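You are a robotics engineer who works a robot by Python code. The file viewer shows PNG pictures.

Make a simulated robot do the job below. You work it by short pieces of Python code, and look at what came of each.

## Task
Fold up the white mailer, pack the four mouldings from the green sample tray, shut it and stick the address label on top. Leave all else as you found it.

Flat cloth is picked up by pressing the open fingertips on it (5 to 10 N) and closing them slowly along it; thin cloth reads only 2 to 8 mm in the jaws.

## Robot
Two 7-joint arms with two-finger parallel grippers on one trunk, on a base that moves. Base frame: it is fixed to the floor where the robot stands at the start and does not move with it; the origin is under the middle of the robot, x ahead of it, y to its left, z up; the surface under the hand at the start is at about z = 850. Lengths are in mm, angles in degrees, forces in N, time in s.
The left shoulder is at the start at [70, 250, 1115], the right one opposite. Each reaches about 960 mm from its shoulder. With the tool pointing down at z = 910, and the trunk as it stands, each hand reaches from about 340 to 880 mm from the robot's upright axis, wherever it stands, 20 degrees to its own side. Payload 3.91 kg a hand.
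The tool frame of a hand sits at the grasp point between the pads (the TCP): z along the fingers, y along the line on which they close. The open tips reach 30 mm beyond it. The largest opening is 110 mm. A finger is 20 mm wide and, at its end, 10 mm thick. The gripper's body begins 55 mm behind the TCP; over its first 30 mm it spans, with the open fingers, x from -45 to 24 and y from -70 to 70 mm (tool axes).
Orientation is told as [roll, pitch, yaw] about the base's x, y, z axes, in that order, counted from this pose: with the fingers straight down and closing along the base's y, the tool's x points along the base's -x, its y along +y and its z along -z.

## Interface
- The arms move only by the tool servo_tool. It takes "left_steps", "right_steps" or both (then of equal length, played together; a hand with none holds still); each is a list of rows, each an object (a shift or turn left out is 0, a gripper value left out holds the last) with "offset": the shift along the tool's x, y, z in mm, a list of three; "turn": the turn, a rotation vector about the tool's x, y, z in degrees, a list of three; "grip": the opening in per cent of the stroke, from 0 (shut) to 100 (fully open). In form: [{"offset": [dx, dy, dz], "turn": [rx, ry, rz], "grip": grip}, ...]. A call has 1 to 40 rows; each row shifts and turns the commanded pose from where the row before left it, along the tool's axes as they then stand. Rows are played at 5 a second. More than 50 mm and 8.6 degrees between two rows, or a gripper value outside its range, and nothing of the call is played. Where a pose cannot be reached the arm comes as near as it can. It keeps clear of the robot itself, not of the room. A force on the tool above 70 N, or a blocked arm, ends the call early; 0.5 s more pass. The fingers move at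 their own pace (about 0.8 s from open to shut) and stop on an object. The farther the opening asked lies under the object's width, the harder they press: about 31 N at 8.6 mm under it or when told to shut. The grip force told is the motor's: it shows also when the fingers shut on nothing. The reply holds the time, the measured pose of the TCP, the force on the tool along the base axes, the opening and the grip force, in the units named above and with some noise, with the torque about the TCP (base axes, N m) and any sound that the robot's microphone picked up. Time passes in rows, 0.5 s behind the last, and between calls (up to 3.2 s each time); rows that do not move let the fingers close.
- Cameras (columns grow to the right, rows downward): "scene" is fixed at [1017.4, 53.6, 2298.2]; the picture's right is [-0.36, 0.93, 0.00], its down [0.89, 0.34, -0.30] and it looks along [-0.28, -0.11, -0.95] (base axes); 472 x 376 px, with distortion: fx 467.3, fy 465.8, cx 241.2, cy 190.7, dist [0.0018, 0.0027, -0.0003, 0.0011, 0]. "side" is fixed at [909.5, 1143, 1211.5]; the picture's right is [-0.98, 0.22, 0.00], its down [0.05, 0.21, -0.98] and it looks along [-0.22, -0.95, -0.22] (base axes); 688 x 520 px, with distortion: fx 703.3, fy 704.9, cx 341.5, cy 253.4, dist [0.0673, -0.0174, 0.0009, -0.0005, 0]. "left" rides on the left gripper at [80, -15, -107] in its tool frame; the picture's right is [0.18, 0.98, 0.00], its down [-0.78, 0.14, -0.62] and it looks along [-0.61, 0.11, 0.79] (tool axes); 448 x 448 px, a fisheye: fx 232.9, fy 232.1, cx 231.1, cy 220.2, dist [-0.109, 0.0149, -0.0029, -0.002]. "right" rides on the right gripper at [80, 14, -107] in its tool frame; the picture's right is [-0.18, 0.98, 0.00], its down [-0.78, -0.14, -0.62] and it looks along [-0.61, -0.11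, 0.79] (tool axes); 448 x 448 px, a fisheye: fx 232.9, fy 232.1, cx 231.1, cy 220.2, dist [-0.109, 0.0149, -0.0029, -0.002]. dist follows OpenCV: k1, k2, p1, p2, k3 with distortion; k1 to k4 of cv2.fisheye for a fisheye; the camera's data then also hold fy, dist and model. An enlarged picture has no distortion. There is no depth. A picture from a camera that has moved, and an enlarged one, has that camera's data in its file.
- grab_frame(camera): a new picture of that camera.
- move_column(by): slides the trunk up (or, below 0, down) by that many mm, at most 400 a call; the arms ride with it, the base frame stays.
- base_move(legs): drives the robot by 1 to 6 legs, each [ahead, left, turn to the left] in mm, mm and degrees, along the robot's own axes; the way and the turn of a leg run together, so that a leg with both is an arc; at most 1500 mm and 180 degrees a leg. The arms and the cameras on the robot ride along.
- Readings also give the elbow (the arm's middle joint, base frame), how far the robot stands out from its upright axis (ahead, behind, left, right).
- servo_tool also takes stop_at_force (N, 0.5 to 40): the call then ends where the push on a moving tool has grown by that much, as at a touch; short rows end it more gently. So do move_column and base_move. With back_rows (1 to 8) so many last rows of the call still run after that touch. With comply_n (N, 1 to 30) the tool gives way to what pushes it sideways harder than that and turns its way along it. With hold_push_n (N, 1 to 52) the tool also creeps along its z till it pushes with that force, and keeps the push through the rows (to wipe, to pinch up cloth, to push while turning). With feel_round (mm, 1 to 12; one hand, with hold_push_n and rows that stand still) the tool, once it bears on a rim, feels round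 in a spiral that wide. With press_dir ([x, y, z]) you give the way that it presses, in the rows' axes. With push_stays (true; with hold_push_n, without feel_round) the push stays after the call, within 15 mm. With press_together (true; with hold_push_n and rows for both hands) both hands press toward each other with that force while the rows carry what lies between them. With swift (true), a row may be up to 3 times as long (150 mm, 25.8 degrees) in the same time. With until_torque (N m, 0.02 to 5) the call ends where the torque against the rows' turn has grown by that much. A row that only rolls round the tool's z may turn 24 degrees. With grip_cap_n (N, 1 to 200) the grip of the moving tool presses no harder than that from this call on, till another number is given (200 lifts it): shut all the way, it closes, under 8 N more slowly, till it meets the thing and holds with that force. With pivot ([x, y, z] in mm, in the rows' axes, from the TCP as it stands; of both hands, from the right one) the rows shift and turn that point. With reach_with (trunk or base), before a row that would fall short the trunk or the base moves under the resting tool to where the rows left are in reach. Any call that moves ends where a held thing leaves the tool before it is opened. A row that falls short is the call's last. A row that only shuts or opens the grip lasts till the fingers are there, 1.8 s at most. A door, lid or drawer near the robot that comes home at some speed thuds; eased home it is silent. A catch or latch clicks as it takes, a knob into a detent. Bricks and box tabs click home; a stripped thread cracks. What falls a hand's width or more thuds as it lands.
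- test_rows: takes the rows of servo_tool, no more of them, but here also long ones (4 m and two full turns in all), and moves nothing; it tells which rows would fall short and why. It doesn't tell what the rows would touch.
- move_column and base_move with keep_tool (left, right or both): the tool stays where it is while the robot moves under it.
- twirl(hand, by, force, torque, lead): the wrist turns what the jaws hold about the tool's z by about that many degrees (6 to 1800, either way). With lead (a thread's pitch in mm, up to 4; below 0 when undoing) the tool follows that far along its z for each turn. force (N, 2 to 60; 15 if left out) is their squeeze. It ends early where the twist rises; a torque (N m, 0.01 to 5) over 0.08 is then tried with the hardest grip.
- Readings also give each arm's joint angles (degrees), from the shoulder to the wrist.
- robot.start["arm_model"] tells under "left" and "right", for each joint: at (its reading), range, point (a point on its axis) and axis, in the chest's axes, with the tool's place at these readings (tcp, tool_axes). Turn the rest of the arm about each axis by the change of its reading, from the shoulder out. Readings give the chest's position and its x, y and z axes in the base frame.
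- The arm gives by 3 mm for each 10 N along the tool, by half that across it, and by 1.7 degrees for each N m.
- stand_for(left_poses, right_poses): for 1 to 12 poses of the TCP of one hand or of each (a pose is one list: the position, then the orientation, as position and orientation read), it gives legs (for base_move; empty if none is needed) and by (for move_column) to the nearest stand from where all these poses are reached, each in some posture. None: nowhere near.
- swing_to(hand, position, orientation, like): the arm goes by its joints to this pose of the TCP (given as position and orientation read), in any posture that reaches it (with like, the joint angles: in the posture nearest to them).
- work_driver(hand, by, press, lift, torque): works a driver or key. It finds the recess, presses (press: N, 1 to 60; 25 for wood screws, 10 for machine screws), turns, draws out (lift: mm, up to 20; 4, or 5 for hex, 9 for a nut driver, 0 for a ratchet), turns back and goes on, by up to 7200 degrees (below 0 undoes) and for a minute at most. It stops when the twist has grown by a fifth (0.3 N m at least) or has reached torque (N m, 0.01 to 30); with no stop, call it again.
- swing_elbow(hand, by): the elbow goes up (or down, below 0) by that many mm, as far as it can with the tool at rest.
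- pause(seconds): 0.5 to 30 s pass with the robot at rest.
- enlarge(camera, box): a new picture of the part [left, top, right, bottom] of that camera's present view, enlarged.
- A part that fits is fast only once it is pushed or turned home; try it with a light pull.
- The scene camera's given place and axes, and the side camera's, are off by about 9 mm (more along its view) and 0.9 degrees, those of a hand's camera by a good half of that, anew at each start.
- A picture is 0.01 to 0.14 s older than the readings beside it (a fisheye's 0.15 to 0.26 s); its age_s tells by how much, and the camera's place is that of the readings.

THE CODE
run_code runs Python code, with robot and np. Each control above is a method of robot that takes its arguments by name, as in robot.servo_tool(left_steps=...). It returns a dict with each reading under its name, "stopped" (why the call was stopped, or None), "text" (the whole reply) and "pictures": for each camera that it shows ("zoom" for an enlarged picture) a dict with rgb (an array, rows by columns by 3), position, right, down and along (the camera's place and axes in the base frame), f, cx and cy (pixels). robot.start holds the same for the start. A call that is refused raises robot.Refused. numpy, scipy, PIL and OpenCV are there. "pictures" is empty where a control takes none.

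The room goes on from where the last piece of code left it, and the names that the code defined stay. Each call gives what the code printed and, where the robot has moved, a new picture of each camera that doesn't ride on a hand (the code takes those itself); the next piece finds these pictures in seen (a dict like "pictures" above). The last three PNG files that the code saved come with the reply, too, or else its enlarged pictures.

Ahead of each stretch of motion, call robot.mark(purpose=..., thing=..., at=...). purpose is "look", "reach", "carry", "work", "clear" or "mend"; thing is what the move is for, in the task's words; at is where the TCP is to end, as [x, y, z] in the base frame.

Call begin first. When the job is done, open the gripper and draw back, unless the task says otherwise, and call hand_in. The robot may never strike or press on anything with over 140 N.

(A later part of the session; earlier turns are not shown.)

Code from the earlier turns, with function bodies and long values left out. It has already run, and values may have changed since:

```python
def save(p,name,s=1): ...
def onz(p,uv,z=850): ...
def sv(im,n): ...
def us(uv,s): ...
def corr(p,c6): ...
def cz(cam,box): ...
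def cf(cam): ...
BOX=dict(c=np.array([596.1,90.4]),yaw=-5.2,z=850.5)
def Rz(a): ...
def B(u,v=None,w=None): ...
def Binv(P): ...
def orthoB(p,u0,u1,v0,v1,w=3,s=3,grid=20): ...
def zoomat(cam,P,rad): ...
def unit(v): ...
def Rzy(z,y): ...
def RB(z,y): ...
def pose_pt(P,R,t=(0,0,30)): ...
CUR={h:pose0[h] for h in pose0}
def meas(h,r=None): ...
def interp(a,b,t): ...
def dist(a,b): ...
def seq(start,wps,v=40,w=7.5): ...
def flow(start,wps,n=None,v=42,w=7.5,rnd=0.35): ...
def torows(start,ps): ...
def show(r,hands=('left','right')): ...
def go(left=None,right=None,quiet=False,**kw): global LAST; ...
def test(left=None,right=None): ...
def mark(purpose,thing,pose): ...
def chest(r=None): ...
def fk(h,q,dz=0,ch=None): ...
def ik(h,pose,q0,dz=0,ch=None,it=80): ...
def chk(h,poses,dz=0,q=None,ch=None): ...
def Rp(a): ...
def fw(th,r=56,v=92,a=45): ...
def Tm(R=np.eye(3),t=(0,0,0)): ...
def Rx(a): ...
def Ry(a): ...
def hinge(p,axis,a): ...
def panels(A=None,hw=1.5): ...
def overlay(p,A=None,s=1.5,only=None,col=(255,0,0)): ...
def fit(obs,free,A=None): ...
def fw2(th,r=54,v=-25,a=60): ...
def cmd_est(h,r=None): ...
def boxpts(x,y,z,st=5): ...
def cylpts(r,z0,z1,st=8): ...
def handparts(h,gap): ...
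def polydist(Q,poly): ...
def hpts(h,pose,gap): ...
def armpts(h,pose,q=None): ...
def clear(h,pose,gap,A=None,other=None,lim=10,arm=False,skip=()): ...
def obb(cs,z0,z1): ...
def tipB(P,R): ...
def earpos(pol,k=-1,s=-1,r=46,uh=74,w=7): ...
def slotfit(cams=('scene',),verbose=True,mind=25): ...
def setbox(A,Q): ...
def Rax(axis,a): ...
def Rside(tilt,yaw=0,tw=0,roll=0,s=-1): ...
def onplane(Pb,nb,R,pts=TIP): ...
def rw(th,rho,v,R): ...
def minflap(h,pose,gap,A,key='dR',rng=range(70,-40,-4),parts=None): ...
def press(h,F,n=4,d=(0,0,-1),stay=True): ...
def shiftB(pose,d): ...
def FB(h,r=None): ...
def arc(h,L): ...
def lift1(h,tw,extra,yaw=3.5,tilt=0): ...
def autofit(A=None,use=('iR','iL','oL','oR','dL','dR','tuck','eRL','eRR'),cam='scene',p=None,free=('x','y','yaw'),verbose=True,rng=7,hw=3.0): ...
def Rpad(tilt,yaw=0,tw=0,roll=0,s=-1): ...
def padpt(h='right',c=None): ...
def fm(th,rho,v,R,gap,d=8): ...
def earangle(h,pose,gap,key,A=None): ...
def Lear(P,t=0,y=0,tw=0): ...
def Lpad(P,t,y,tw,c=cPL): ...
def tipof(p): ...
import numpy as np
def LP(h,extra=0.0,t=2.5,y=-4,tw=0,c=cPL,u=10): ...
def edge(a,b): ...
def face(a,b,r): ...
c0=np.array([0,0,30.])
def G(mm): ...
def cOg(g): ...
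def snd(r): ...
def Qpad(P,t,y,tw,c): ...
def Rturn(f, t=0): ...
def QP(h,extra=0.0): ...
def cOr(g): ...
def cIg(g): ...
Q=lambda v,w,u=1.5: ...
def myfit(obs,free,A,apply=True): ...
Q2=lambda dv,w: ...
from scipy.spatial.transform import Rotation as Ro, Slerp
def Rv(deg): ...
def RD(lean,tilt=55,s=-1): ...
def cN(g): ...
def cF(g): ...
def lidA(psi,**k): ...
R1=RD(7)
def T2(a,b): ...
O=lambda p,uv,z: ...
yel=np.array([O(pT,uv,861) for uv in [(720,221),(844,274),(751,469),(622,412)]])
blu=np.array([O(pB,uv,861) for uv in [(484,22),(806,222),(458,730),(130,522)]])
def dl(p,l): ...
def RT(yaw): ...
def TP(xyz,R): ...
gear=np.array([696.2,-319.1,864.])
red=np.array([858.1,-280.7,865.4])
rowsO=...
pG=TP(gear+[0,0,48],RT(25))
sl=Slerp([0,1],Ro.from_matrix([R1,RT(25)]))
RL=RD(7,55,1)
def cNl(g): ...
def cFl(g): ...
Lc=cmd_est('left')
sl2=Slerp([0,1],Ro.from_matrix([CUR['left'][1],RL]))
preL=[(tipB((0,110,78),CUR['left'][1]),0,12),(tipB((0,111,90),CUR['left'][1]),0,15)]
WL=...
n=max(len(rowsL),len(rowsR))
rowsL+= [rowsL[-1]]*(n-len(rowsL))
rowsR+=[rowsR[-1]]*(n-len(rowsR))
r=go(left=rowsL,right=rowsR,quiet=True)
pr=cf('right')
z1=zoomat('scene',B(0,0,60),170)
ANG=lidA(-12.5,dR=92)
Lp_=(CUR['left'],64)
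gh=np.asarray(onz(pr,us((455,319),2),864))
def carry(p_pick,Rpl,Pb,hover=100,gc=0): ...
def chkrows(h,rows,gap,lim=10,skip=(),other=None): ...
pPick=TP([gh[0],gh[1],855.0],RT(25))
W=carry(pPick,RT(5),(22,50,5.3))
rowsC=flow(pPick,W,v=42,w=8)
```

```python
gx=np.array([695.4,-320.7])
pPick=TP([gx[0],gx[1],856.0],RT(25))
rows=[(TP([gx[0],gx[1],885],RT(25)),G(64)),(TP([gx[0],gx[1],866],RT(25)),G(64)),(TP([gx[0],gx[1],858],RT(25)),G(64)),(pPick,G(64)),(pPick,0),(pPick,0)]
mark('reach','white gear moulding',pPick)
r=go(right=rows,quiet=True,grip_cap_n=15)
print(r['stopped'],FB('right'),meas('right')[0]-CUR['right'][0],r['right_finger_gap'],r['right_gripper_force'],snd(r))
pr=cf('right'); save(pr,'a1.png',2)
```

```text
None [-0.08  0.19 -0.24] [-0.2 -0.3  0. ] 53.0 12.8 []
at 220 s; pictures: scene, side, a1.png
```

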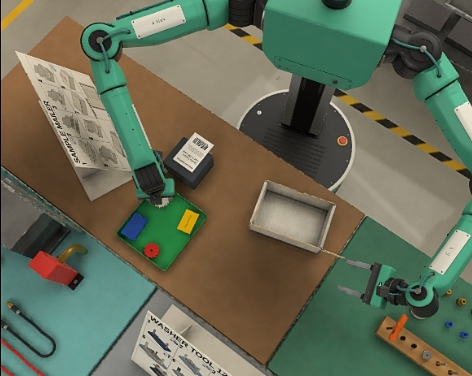

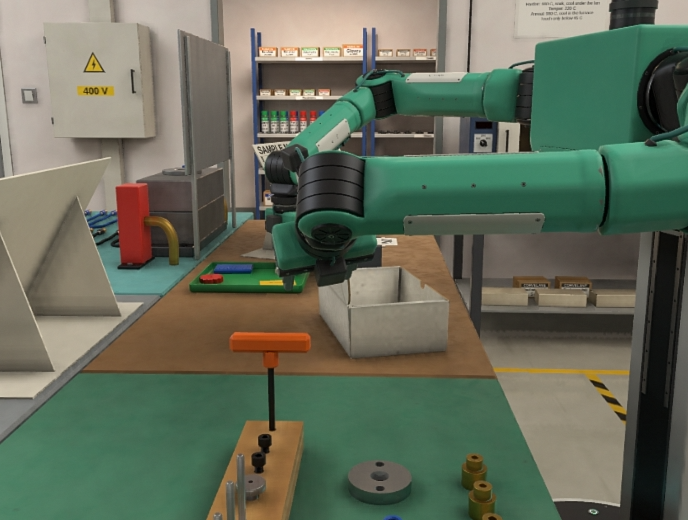

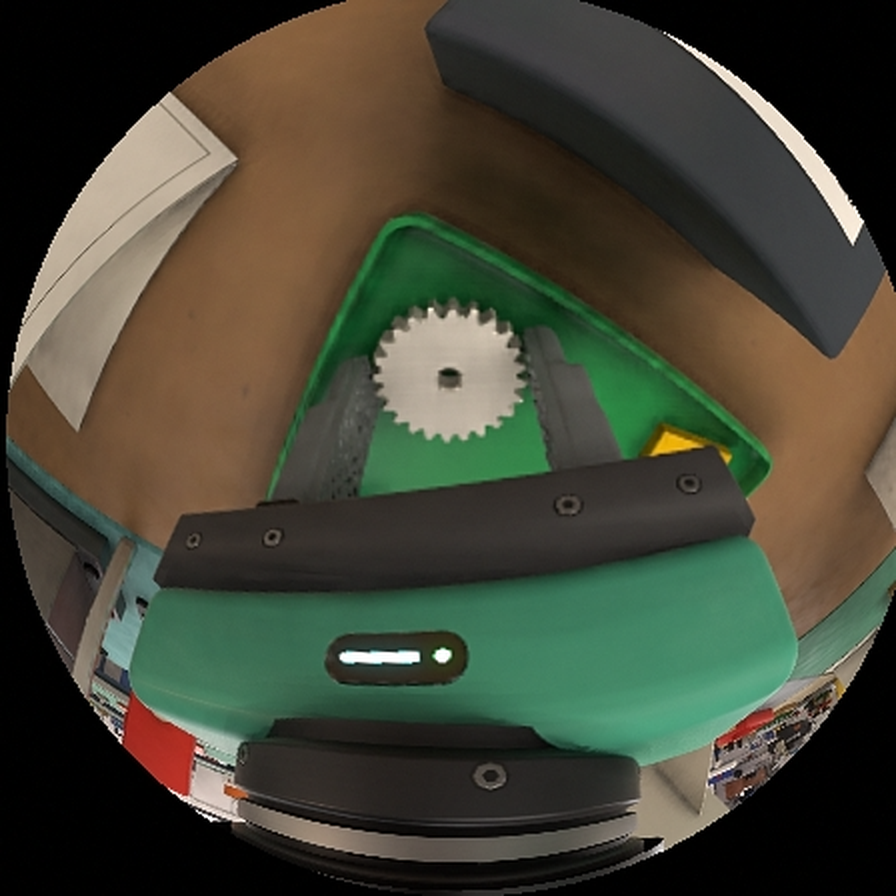

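```python
Rpl=RT(5)
W=carry(pPick,Rpl,(24,52,-3))
rowsC=flow(pPick,W,v=42,w=8)
chkrows('right',rowsC[1:],54,other=Lp_,skip=('floor',))
pPl=tipB((24,52,4),Rpl)
mark('carry','white gear moulding',pPl)
r=go(right=rowsC,quiet=True)
print(r['stopped'],FB('right'),tipof(meas('right')),r['right_finger_gap'],snd(r))
if r['stopped'] is None and r['right_finger_gap']>45:
    r=go(right=[(tipB((24,52,w),Rpl),0) for w in (6.5,4.5,3)],quiet=True,stop_at_force=3)
    print(r['stopped'],FB('right'),tipof(meas('right')),tipof(CUR['right']),r['right_finger_gap'],snd(r))
pr=cf('right'); save(pr,'a1.png',2)
```

```text
[24. 52.  9.] f+~base 6; f+~table 9; f-~base 6; f-~table 9; body~lid 8
None [-0.6 -0.1 -1.4] [24.14 52.37  9.  ] 53.0 []
stopped in row 3 (right hand): the force on the tool changed by as much as was asked; the commanded pose now lies on the row's line, as far along as the tool got [-0.9 -0.2  0.2] [25.85 52.61  5.8 ] [25.85 52.61  5.8 ] 53.0 []
at 226 s; pictures: scene, side, a1.png
```

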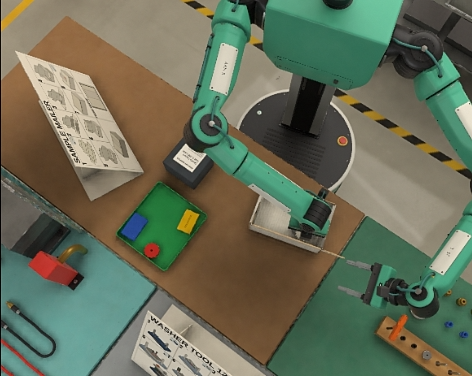

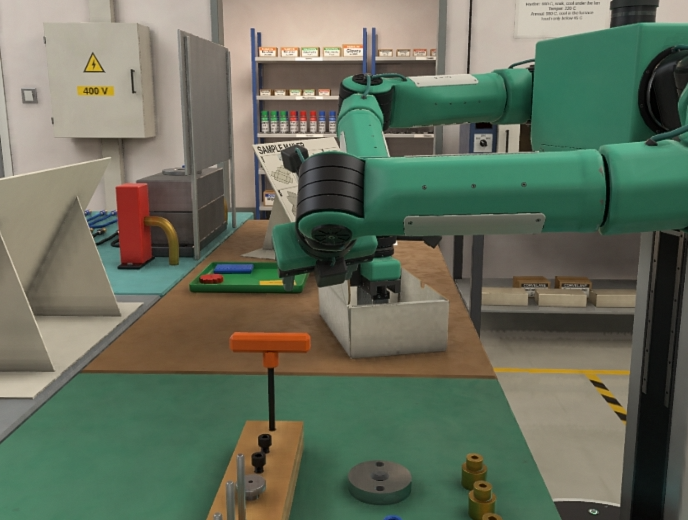

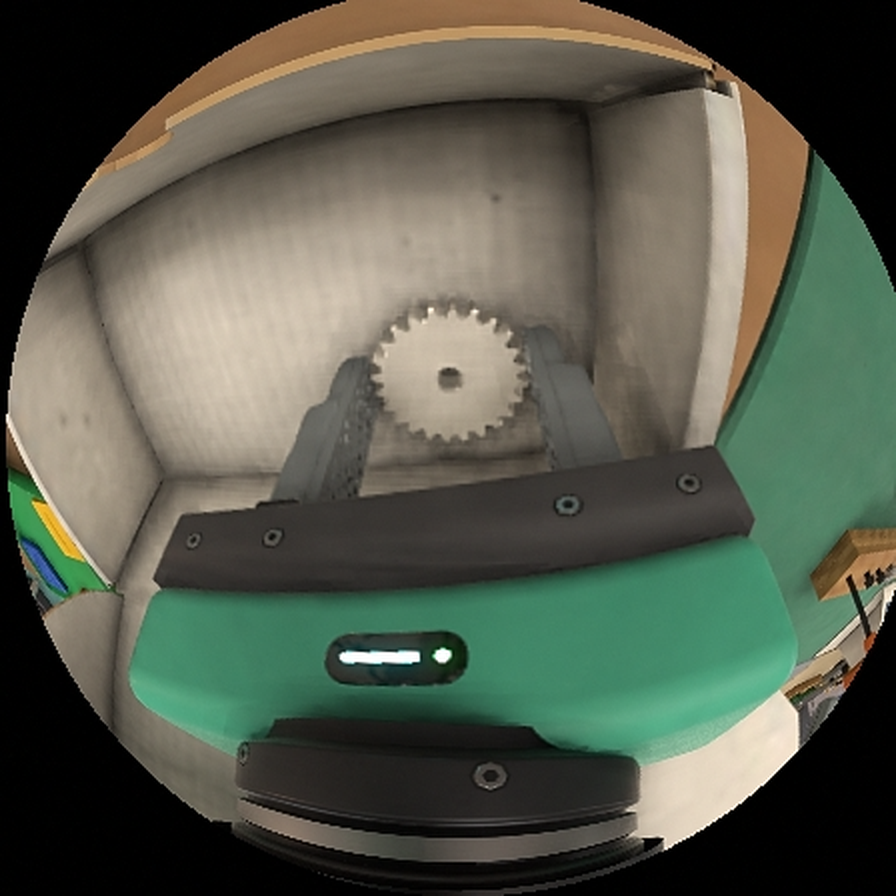

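```python
def leave(Pb,Rpl,gopen,pre,gnext,hover=98):
    sl=Slerp([0,1],Ro.from_matrix([Rpl,pre[1]])); t1=tipof(pre)
    r0=[(tipB(Pb,Rpl),G(gopen)),(tipB((Pb[0],Pb[1],Pb[2]+10),Rpl),G(gopen))]
    W=[(tipB((Pb[0]*0.8-6,Pb[1]-6,62),Rpl),G(gopen)),(tipB((-45,-72,hover),Rpl),G(gnext)),(tipB((-42,-185,hover+2),sl(0.15).as_matrix()),G(gnext)),(tipB((t1[0]*0.8,t1[1]*0.85-25,hover-4),sl(0.85).as_matrix()),G(gnext)),(pre,G(gnext))]
    return r0,flow(r0[-1][0],W,v=45,w=8)
pre=TP(red+[-0.8,-1.5,42],RT(-14.7))
r0,r1=leave((25.8,52.6,5.8),Rpl,62,pre,60)
chkrows('right',r1,62,other=Lp_,skip=('base',)); print(len(r1),test(right=r0+r1)['text'])
mark('clear','white gear moulding',r0[-1][0])
r=go(right=r0,quiet=True)
mark('reach','red knob moulding',pre)
r=go(right=r1,quiet=True)
print(r['stopped'],FB('right'),meas('right')[0]-CUR['right'][0],r['right_finger_gap'],snd(r))
pr=cf('right'); save(pr,'a1.png',2)
```

```text
[22. 51. 30.] f+~iL 9
every row is in reach
17 every row is in reach
None [-0.1  0.   0.2] [-1.8  0.1  2.4] 60.1 []
at 231 s; pictures: scene, side, a1.png
```

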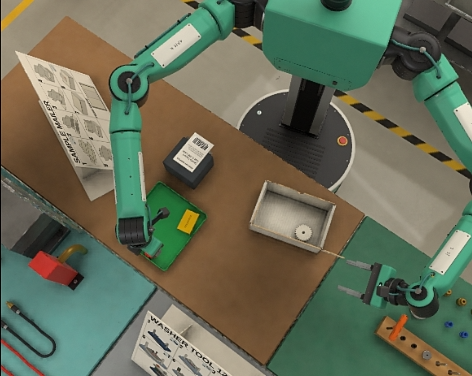

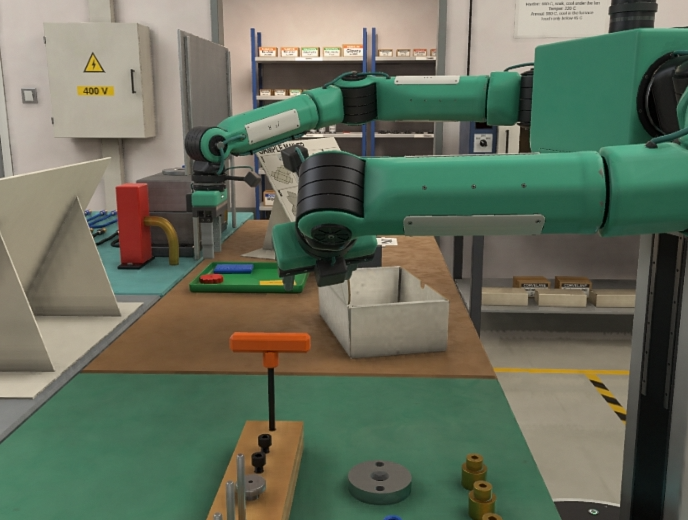

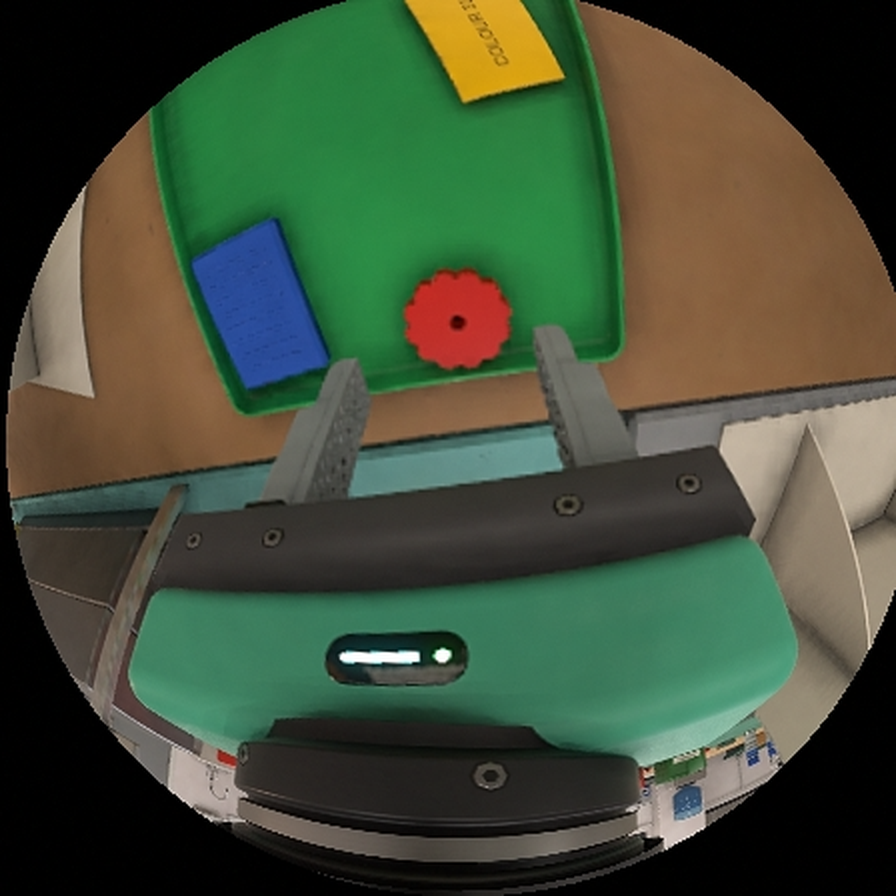

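```python
CUR['right']=meas('right')
rh=np.asarray(onz(pr,us((458,322),2),865.4)); print(rh,red)
zB=zoomat('right',np.array([835,-365,862.]),50); save(zB,'a2.png',2)
rx=(rh[:2]+red[:2])/2
Rk=RT(-14.7); pPick=TP([rx[0],rx[1],856.0],Rk)
rows=[(TP([rx[0],rx[1],z],Rk),G(60)) for z in (885,866,858)]+[(pPick,G(60)),(pPick,0),(pPick,0)]
mark('reach','red knob moulding',pPick)
r=go(right=rows,quiet=True,grip_cap_n=15)
print(r['stopped'],FB('right'),meas('right')[0]-CUR['right'][0],r['right_finger_gap'],r['right_gripper_force'],snd(r))
if 42<r['right_finger_gap']<51:
    Rpl=RT(0); W=carry(pPick,Rpl,(-31,44,-2.5))
    W[4]=(tipB((-32,38,62),Rpl),0)
    rowsC=flow(pPick,W,v=45,w=8)
    chkrows('right',rowsC[1:],50,other=Lp_,skip=('base',))
    mark('carry','red knob moulding',tipB((-31,44,5.8),Rpl))
    r=go(right=rowsC,quiet=True)
    print(r['stopped'],FB('right'),tipof(meas('right')),r['right_finger_gap'],snd(r))
pr=cf('right'); save(pr,'a1.png',2)
```

```text
[ 857.66 -280.53  865.4 ] [ 858.1 -280.7  865.4]
None [0.18 0.2  0.05] [-0.08 -0.79 -0.5 ] 45.8 15.5 []
   [-31.  44.  10.] f+~table 10; f-~table 10
None [ 0.3  0.2 -0.4] [-29.55  42.44   7.6 ] 45.7 []
at 238 s; pictures: scene, side, a2.png, a1.png
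```

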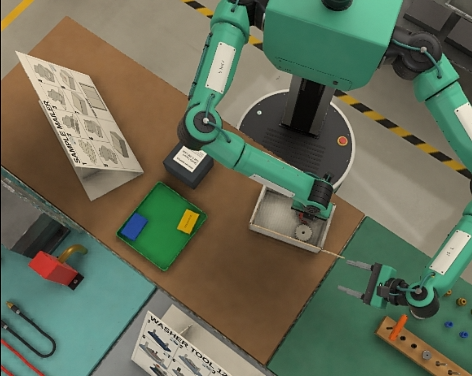

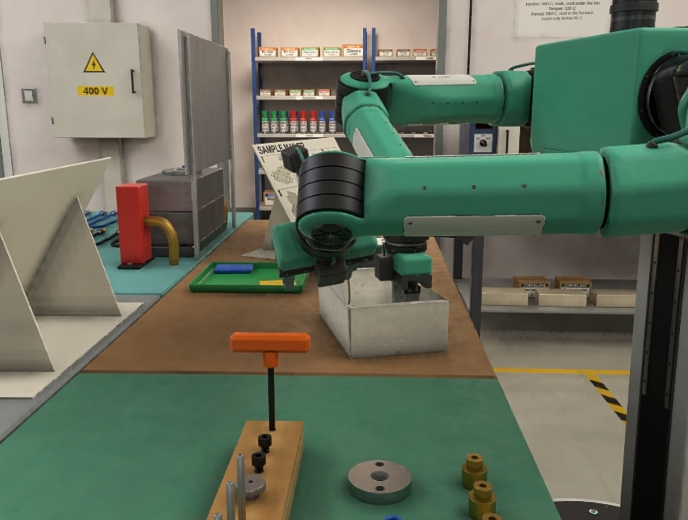

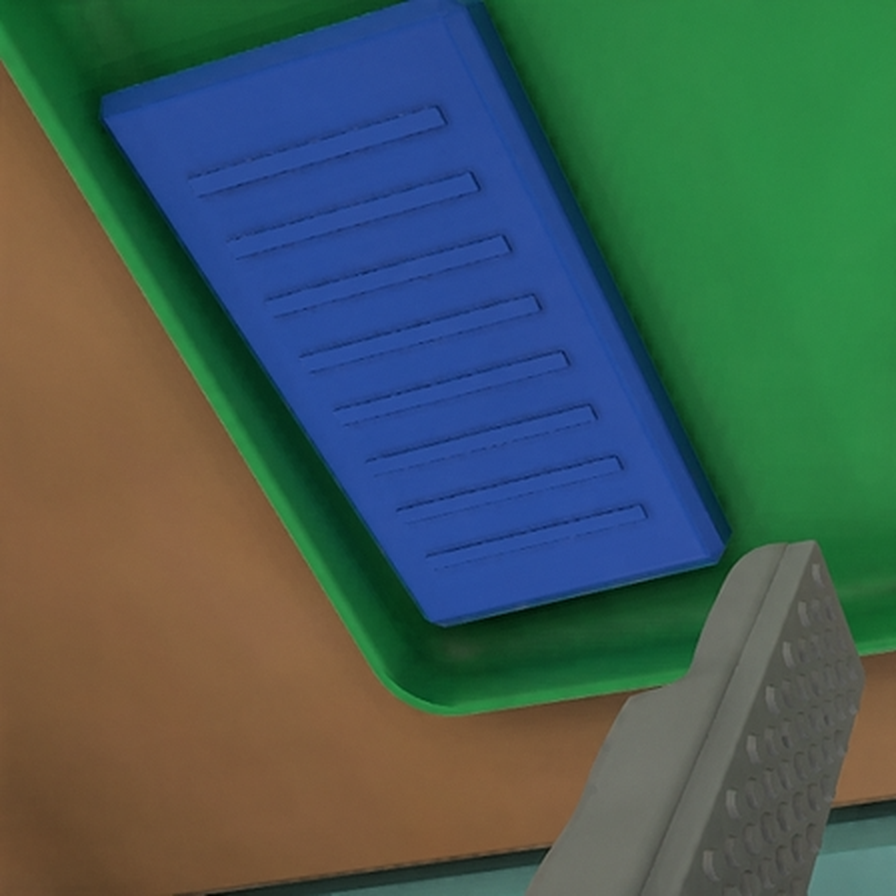

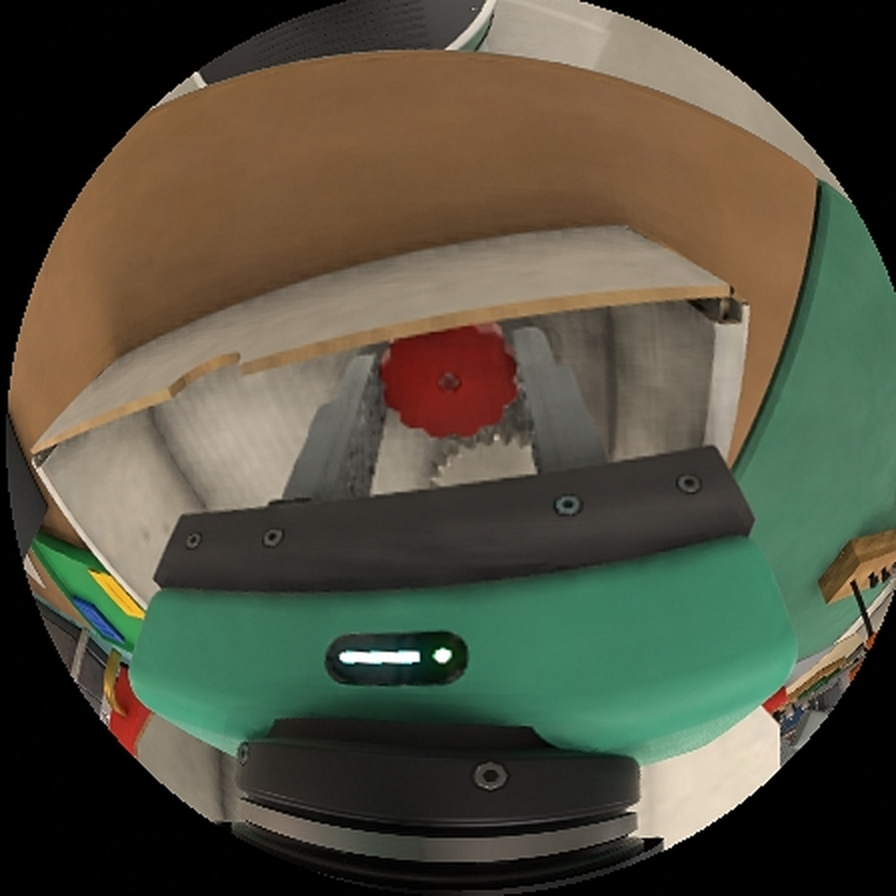

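```python
Oz=lambda uv,z: np.asarray(onz(zB,us(uv,2),z))
e=[Oz((438,626),861),Oz((724,562),861)]; rim=np.array([Oz((470,701),867.5),Oz((690,672),867.5)])
print(e,rim,[round(dl(p,rim),1) for p in e],Oz((100,105),861),blu)
bc=blu.mean(0); ex=(blu[2]+blu[3]-blu[0]-blu[1])[:2]; ex/=np.linalg.norm(ex); ang=np.degrees(np.arctan2(ex[1],ex[0])); print(bc,ang)
Rb=RT(ang-90); print(np.round(Rb,2))
ey=np.array([-ex[1],ex[0]])
gB=86; cb=bc[:2]+ey*4+ex*(39.3+1.5-gB/2)
pre=TP([cb[0],cb[1],890],Rb)
r0,r1=leave((-31,44,7.2),Rpl,55,pre,gB)
sl=Slerp([0,1],Ro.from_matrix([Rpl,Rb])); t1=tipof(pre)
W=[(tipB((-33,40,62),Rpl),G(55)),(tipB((-45,-60,98),Rpl),G(55)),(tipB((-42,-185,100),sl(0.12).as_matrix()),G(55)),(tipB((110,-350,98),sl(0.62).as_matrix()),G(gB)),(tipB((t1[0],t1[1],80),sl(0.95).as_matrix()),G(gB)),(pre,G(gB))]
r1=flow(r0[-1][0],W,v=45,w=8.2)
chkrows('right',r1,86,other=Lp_,skip=('base',)); print(len(r1),test(right=[(r0[0][0],0)]+r0+r1)['text'])
```

```text
[array([ 842.48, -393.73,  861.  ]), array([ 852.38, -345.74,  861.  ])] [[ 853.51 -393.87  867.5 ]
 [ 863.98 -358.68  867.5 ]] [np.float64(10.6), np.float64(14.8)] [ 766.07 -378.39  861.  ] [[ 763.84 -380.53  861.  ]
 [ 773.68 -330.12  861.  ]
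 [ 850.91 -344.63  861.  ]
 [ 840.92 -395.57  861.  ]]
[ 807.34 -362.71  861.  ] -10.83756994433683
[[ 0.19  0.98  0.  ]
 [ 0.98 -0.19  0.  ]
 [ 0.    0.   -1.  ]]
   [-32.  43.  32.] f+~eFL 9; f+~iL 6
every row is in reach
20 every row is in reach
at 238 s; pictures: scene, side
```

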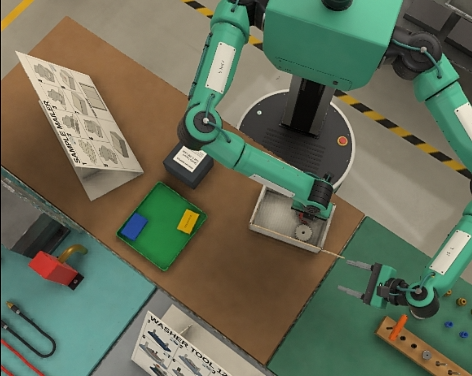

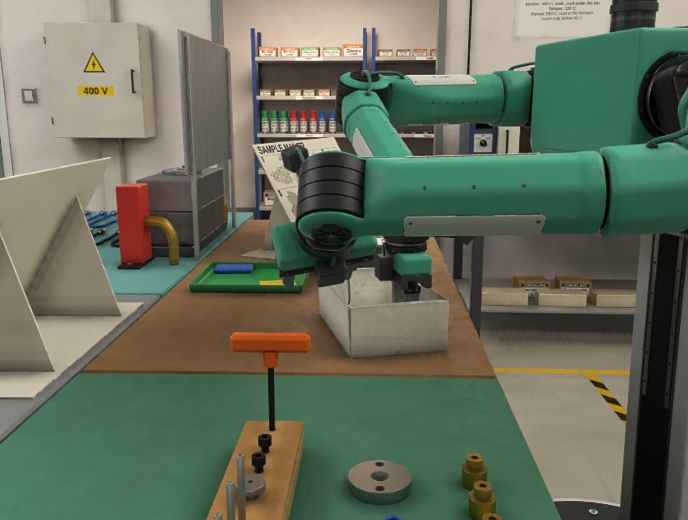

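```python
mark('carry','red knob moulding',r0[0][0])
r=go(right=[(r0[0][0],0),(r0[0][0],0)]+r0,quiet=True)
print(r['stopped'],snd(r))
mark('reach','blue plate moulding',pre)
r=go(right=r1,quiet=True)
print(r['stopped'],FB('right'),meas('right')[0]-CUR['right'][0],r['right_finger_gap'],snd(r))
pr=cf('right'); save(pr,'a1.png',2)
zB=zoomat('right',np.array([848,-366,870.]),35); save(zB,'a2.png',2)
```

```text
None []
None [1.1  0.19 0.3 ] [-2.53 -1.13 -1.8 ] 85.9 []
at 245 s; pictures: scene, side, a1.png, a2.png
```

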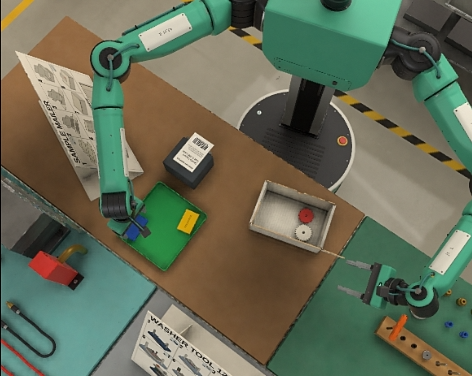

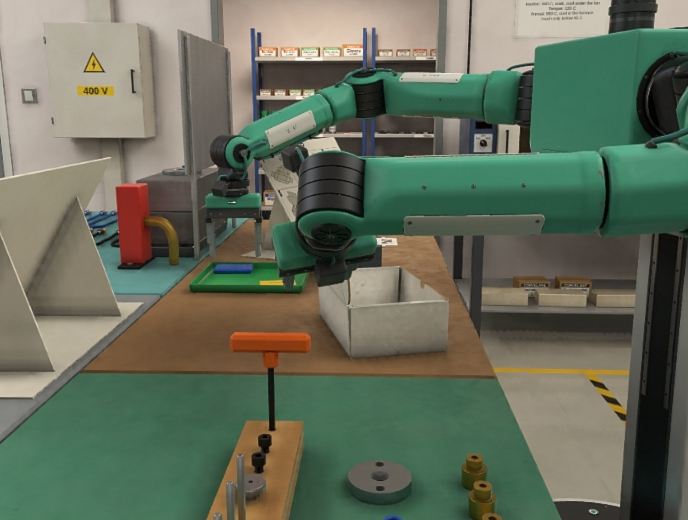

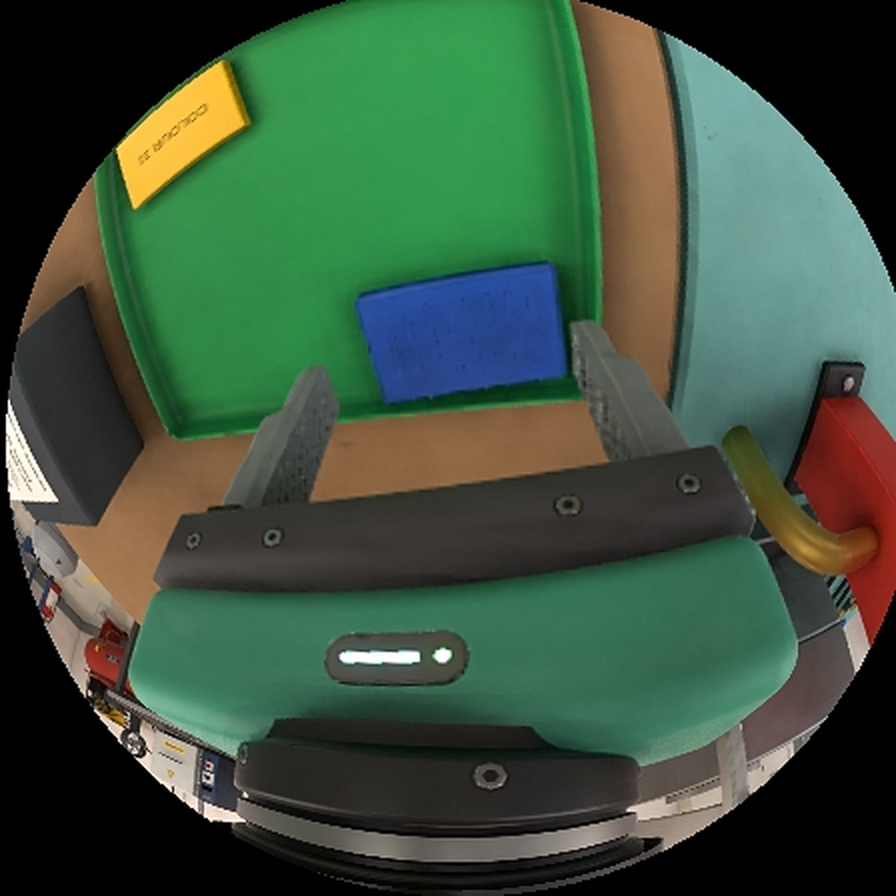

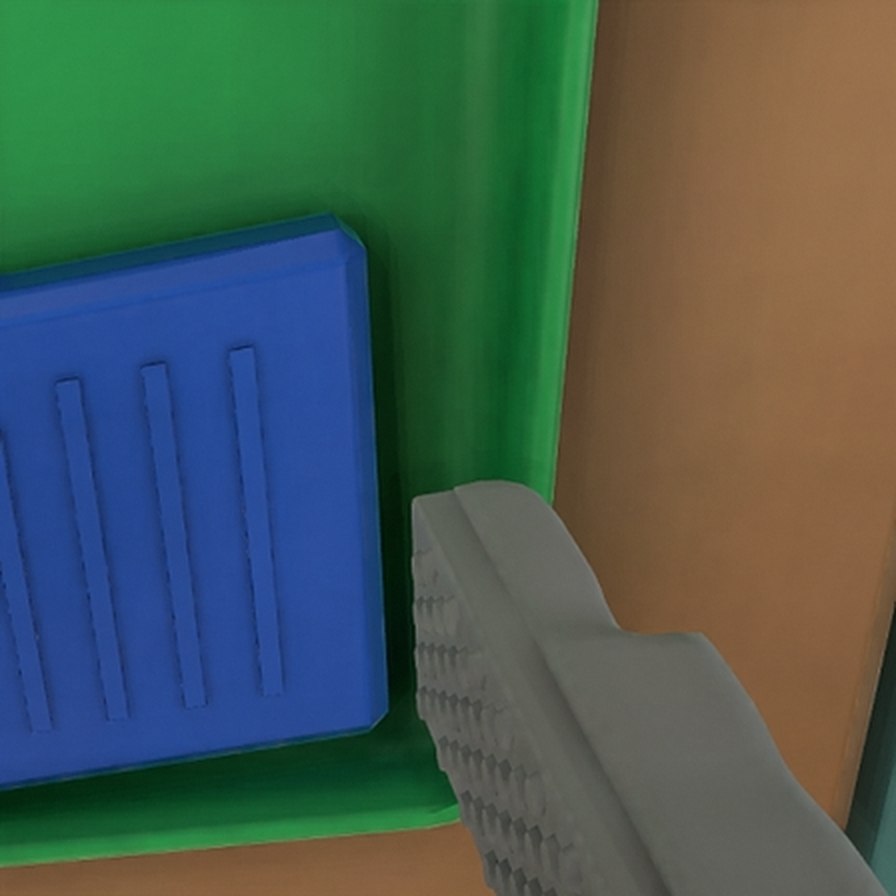

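```python
m=meas('right'); CUR['right']=m
ztip=(m[0]+m[1]@c0)[2]
Tl=lambda uv,z: m[1].T@(np.asarray(onz(zB,us(uv,2),z))-m[0])
print('pad corner',Tl((413,498),ztip),'back',Tl((545,500),ztip+3))
print('plate edge',Tl((367,255),860.5),Tl((388,712),860.5))
print('rim inner',Tl((580,5),867.5),Tl((537,465),867.5),'rim outer',Tl((598,5),867.5),Tl((555,470),867.5))
print('plate left edge',Tl((330,228),860.5),Tl((5,292),860.5),'right edge',Tl((372,728),860.5))
print('near end',[m[1].T@(np.asarray(onz(pr,us(uv,2),860.5))-m[0]) for uv in [(358,298),(385,402)]])
```

```text
pad corner [11.75 44.35 29.87] back [11.06 54.15 26.83]
plate edge [22.66 46.08 57.58] [-24.66  46.01  57.5 ]
rim inner [41.23 62.52 50.55] [ 3.21 59.47 50.5 ] rim outer [40.97 63.92 50.55] [ 2.41 61.11 50.49]
plate left edge [25.59 42.96 57.6 ] [25.36 13.64 57.7 ] right edge [-26.29  44.27  57.5 ]
near end [array([ 25.37, -31.86,  57.86]), array([-24.73, -34.02,  57.78])]
at 245 s; pictures: none, as the robot has not moved
```

```python
base=m[0]+m[1]@np.array([2,2.9,30]); 
Pz=lambda z: TP([base[0],base[1],z],Rb)
pPick=Pz(857)
mark('reach','blue plate moulding',pPick)
r=go(right=[(Pz(876),G(86)),(Pz(871),G(86))],quiet=True)
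print(meas('right')[0]-CUR['right'][0])
r=go(right=[(Pz(z),G(86)) for z in (867,863,860,857)],quiet=True,stop_at_force=4)
print(r['stopped'],FB('right'),meas('right')[0]-CUR['right'][0],(meas('right')[0]+meas('right')[1]@c0))
if r['stopped'] is None:
    r=go(right=[(pPick,0),(pPick,0)],quiet=True,grip_cap_n=15)
    print(r['stopped'],FB('right'),r['right_finger_gap'],r['right_gripper_force'],snd(r))
pr=cf('right'); save(pr,'a1.png',2)
```

```text
[ 0.86  0.74 -1.1 ]
None [ 0.4 -0.5 -0.1] [-0.24  0.34 -1.1 ] [ 806.31 -357.92  855.9 ]
None [-0.19  0.    0.18] 79.2 14.0 []
at 248 s; pictures: scene, side, a1.png
```

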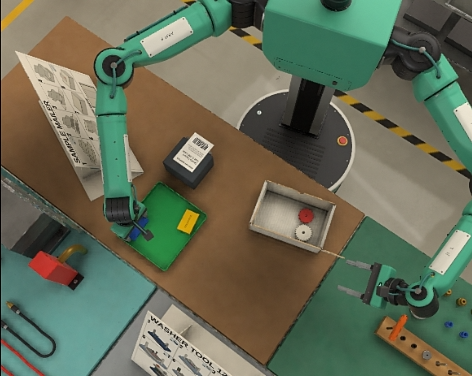

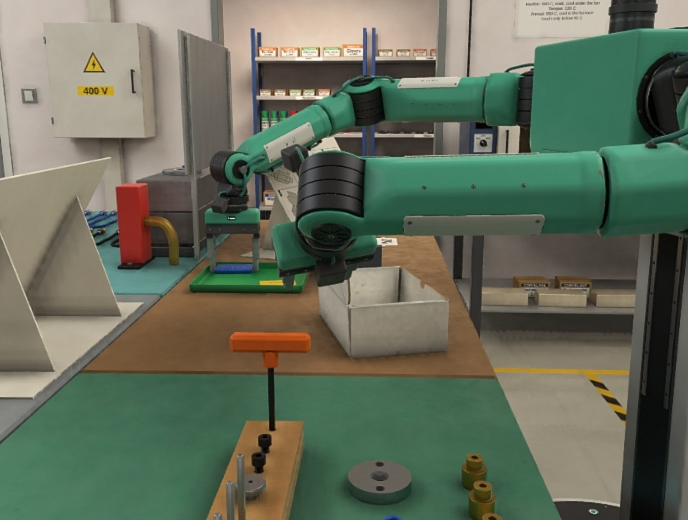

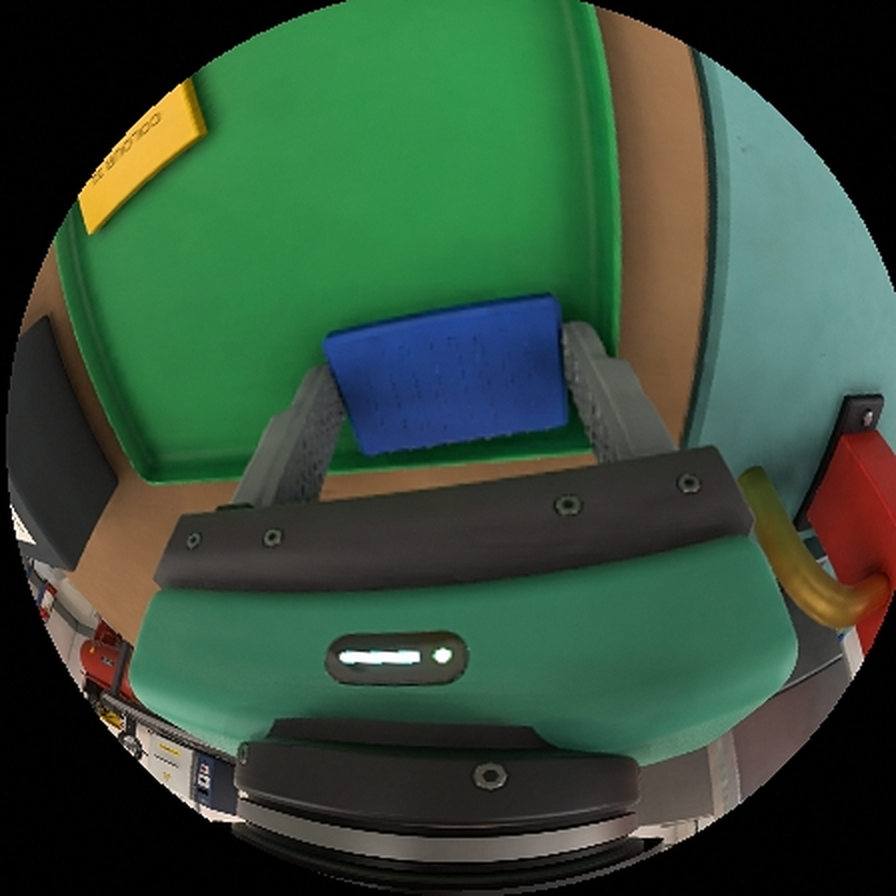

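```python
Rpl=RT(-90+BOX['yaw']); sl=Slerp([0,1],Ro.from_matrix([Rb,Rpl])); t0=tipof(CUR['right'])
W=[(tipB((t0[0]-1,t0[1]+1,t0[2]+35),Rb),0),(tipB((110,-350,104),sl(0.3).as_matrix()),0),(tipB((-62,-190,106),sl(0.8).as_matrix()),0),(tipB((-64,-55,104),Rpl),0),(tipB((0,-28,100),Rpl),0),(tipB((5,-28,45),Rpl),0),(tipB((6,-28,10),Rpl),0)]
rowsC=flow(CUR['right'],W,v=45,w=8)
chkrows('right',rowsC[1:],80,other=Lp_,skip=('base',),lim=12); print(len(rowsC),test(right=rowsC)['text'])
```

```text
[  6. -28.  10.] f+~table 10; f-~table 10
every row is in reach
18 every row is in reach
at 248 s; pictures: scene, side
```

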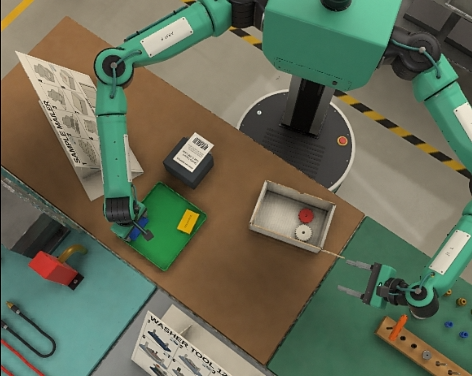

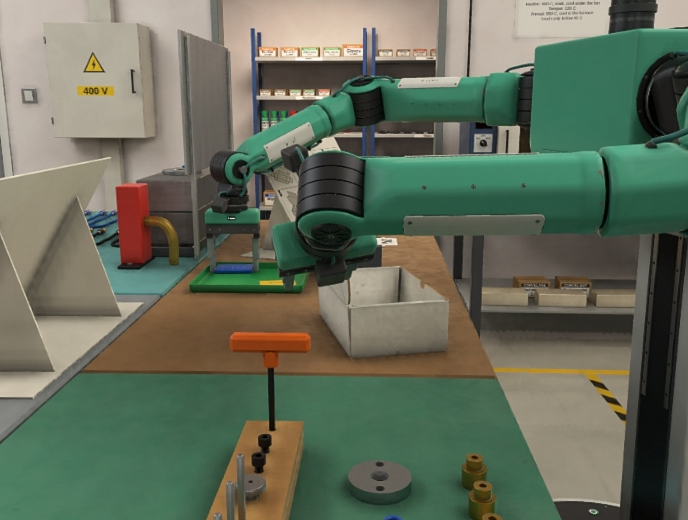

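```python
mark('carry','blue plate moulding',tipB((6,-28,5.8),Rpl))
r=go(right=rowsC,quiet=True)
print(r['stopped'],FB('right'),tipof(meas('right')),r['right_finger_gap'],snd(r))
dw=tipof(meas('right'))[2]-10; wt=5.8-dw
ycen=yel.mean(0); eyl=(yel[1]+yel[2]-yel[0]-yel[3])[:2]; eyl/=np.linalg.norm(eyl); exl=np.array([eyl[1],-eyl[0]])
Ry=RT(np.degrees(np.arctan2(eyl[1],eyl[0]))-90); cy=ycen[:2]-exl*4-eyl*1.5
pre=TP([cy[0],cy[1],890],Ry)
r0=[(tipB((6,-28,wt),Rpl),0),(tipB((6,-28,wt),Rpl),0),(tipB((6,-28,wt),Rpl),G(87)),(tipB((6,-28,wt+12),Rpl),G(87))]
sl=Slerp([0,1],Ro.from_matrix([Rpl,Ry])); t1=tipof(pre)
W=[(tipB((3,-28,60),Rpl),G(87)),(tipB((-5,-30,98),Rpl),G(56)),(tipB((-62,-55,102),sl(0.12).as_matrix()),G(56)),(tipB((-58,-185,102),sl(0.42).as_matrix()),G(56)),(tipB((90,-275,95),sl(0.85).as_matrix()),G(56)),(pre,G(56))]
r1=flow(r0[-1][0],W,v=45,w=8.2)
bad=[(np.round(tipof(p)),clear('right',p,max(gg*1.1,56),ANG,other=Lp_,lim=7,skip=('base',))) for p,gg in r1]; bad=[b for b in bad if b[1]]; print(len(r1),bad)
if r['stopped'] is None and r['right_finger_gap']>75 and not bad:
    r=go(right=r0,quiet=True); print(r['stopped'],snd(r))
    mark('reach','yellow plate moulding',pre)
    r=go(right=r1,quiet=True)
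    print(r['stopped'],FB('right'),meas('right')[0]-CUR['right'][0],r['right_finger_gap'],snd(r))
pr=cf('right'); save(pr,'a1.png',2)
zY=zoomat('right',np.array([ycen[0],ycen[1]+10,865.]),48); save(zY,'a2.png',2)
```

```text
None [-0.6  0.4  0.9] [  5.8  -28.89   8.9 ] 79.2 []
15 []
None []
None [ 1.    0.09 -0.2 ] [ 1.71 -0.62 -0.2 ] 56.0 []
at 257 s; pictures: scene, side, a1.png, a2.png
```

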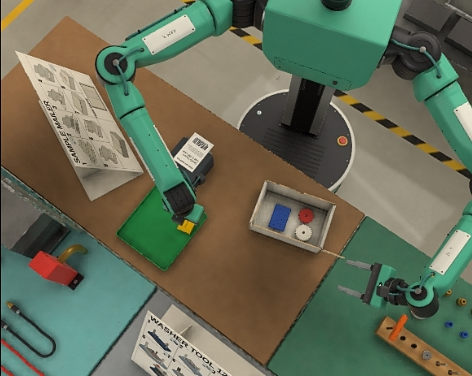

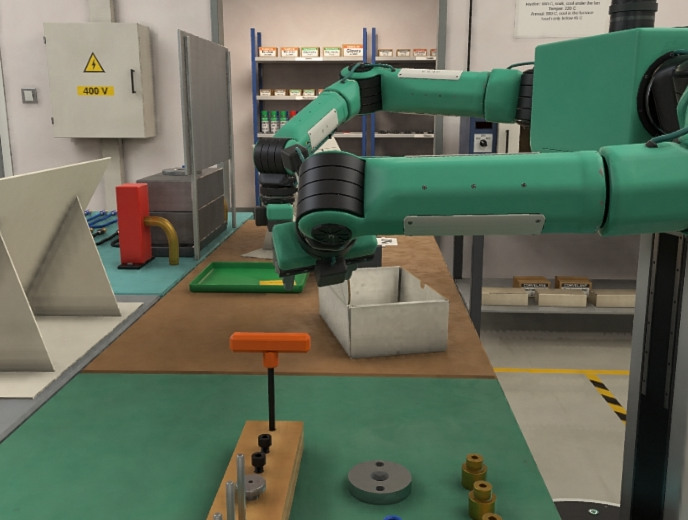

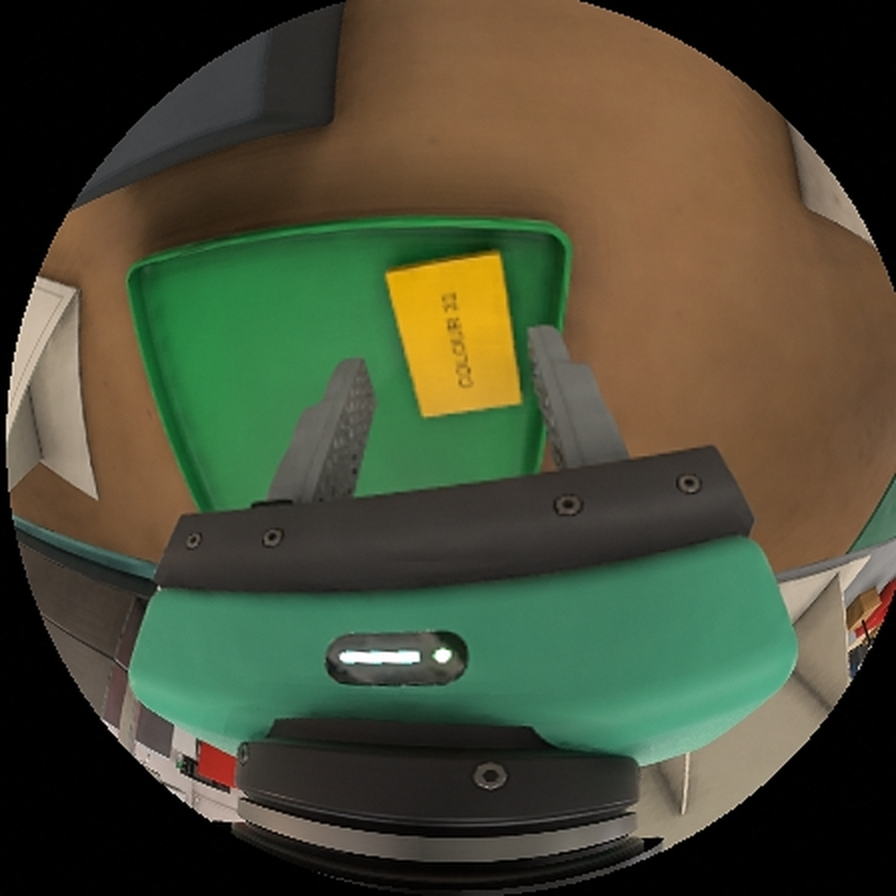

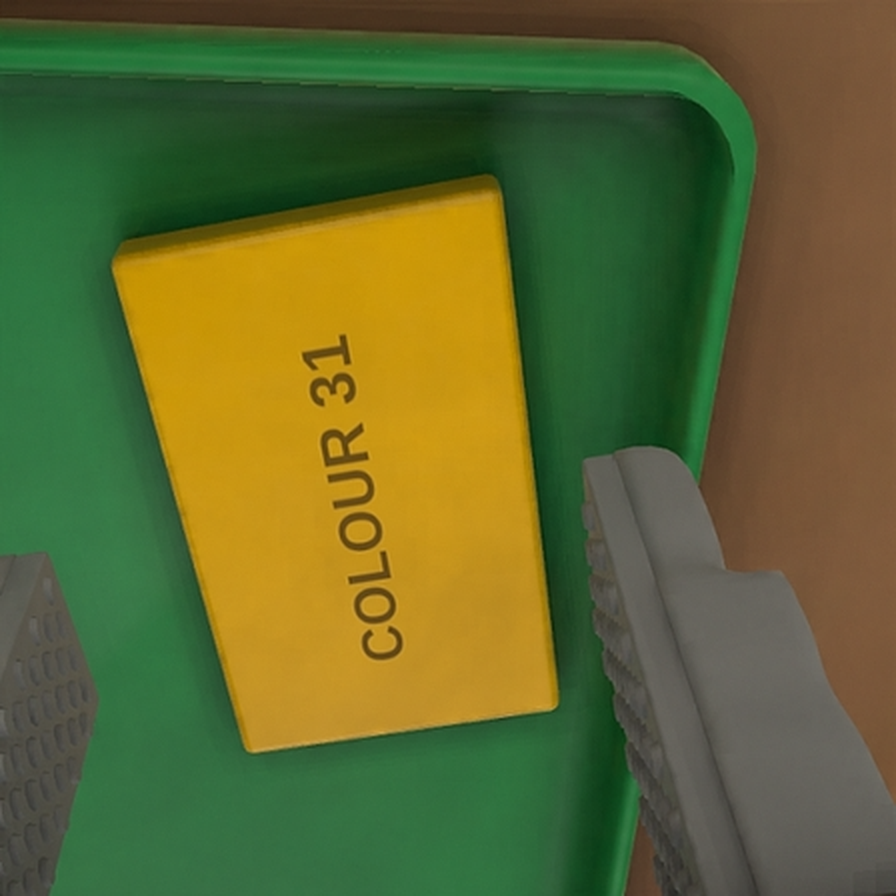

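```python
m=meas('right'); CUR['right']=m
ztip=(m[0]+m[1]@c0)[2]
Tl=lambda uv,z: m[1].T@(np.asarray(onz(zY,us(uv,2),z))-m[0])
print('pad corner',Tl((583,462),ztip))
print('plate',[Tl(uv,862) for uv in [(112,265),(500,192),(559,710),(246,754)]])
print('rim inner',Tl((733,180),867.5),Tl((690,430),867.5),Tl((617,890),867.5))
z1=zoomat('scene',B(0,0,20),130); sv(overlay(z1,ANG,2,only=['F','R','oL','oR']),'a2.png')
```

```text
pad corner [11.61 28.84 29.93]
plate [array([ 31.7 , -18.77,  57.78]), array([31.47, 24.97, 57.7 ]), array([-37.14,  24.31,  57.82]), array([-36.44, -19.69,  57.9 ])]
rim inner [29.7  48.92 52.16] [ 2.8  43.15 52.22] [-66.44  29.19  52.37]
at 257 s; pictures: a2.png
```

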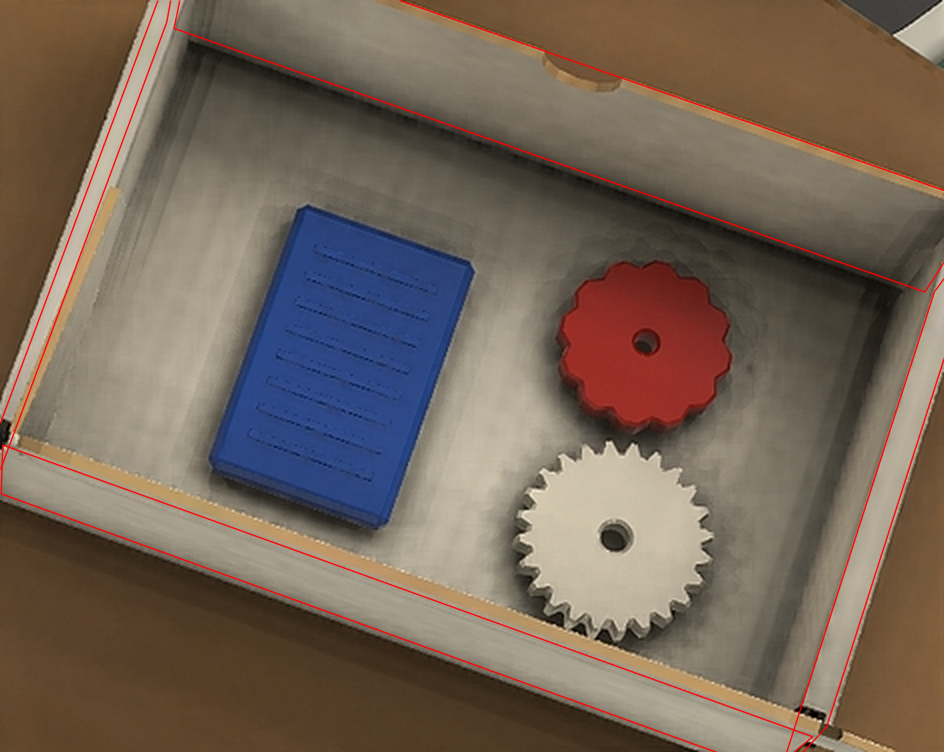

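```python
base=m[0]+m[1]@np.array([0,0.3,30]); Ry=m[1]; Ry=RT(np.degrees(np.arctan2(eyl[1],eyl[0]))-90)
Pz=lambda z: TP([base[0],base[1],z],Ry)
pPick=Pz(856.3)
mark('reach','yellow plate moulding',pPick)
r=go(right=[(Pz(z),G(53)) for z in (876,867,861,857.5,856.3)]+[(pPick,0),(pPick,0)],quiet=True,grip_cap_n=15)
print(r['stopped'],FB('right'),meas('right')[0]-CUR['right'][0],r['right_finger_gap'],r['right_gripper_force'],snd(r))
if 40<r['right_finger_gap']<47:
    Rpl=RT(BOX['yaw']); sl=Slerp([0,1],Ro.from_matrix([Ry,Rpl])); t0=tipof(CUR['right'])
    W=[(tipB((t0[0],t0[1],t0[2]+35),Ry),0),(tipB((70,-265,102),sl(0.3).as_matrix()),0),(tipB((-45,-185,104),sl(0.8).as_matrix()),0),(tipB((-45,-60,102),Rpl),0),(tipB((0,-31,96),Rpl),0),(tipB((12,-31,52),Rpl),0),(tipB((14,-31,21),Rpl),0)]
    rowsC=flow(CUR['right'],W,v=45,w=8)
    bad=[(np.round(tipof(p)),clear('right',p,45,ANG,other=Lp_,lim=7,skip=('base',))) for p,gg in rowsC[1:]]; bad=[b for b in bad if b[1]]; print(len(rowsC),bad)
    if not bad:
        mark('carry','yellow plate moulding',tipB((14,-31,16.5),Rpl))
        r=go(right=rowsC,quiet=True)
        print(r['stopped'],FB('right'),tipof(meas('right')),r['right_finger_gap'],snd(r))
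pr=cf('right'); save(pr,'a1.png',2)
```

```text
None [0.03 0.34 0.25] [-0.97 -0.44 -0.3 ] 44.2 13.9 []
14 []
None [ 1.  -0.8 -0.6] [ 11.18 -31.46  18.4 ] 44.2 []
at 263 s; pictures: scene, side, a1.png
```

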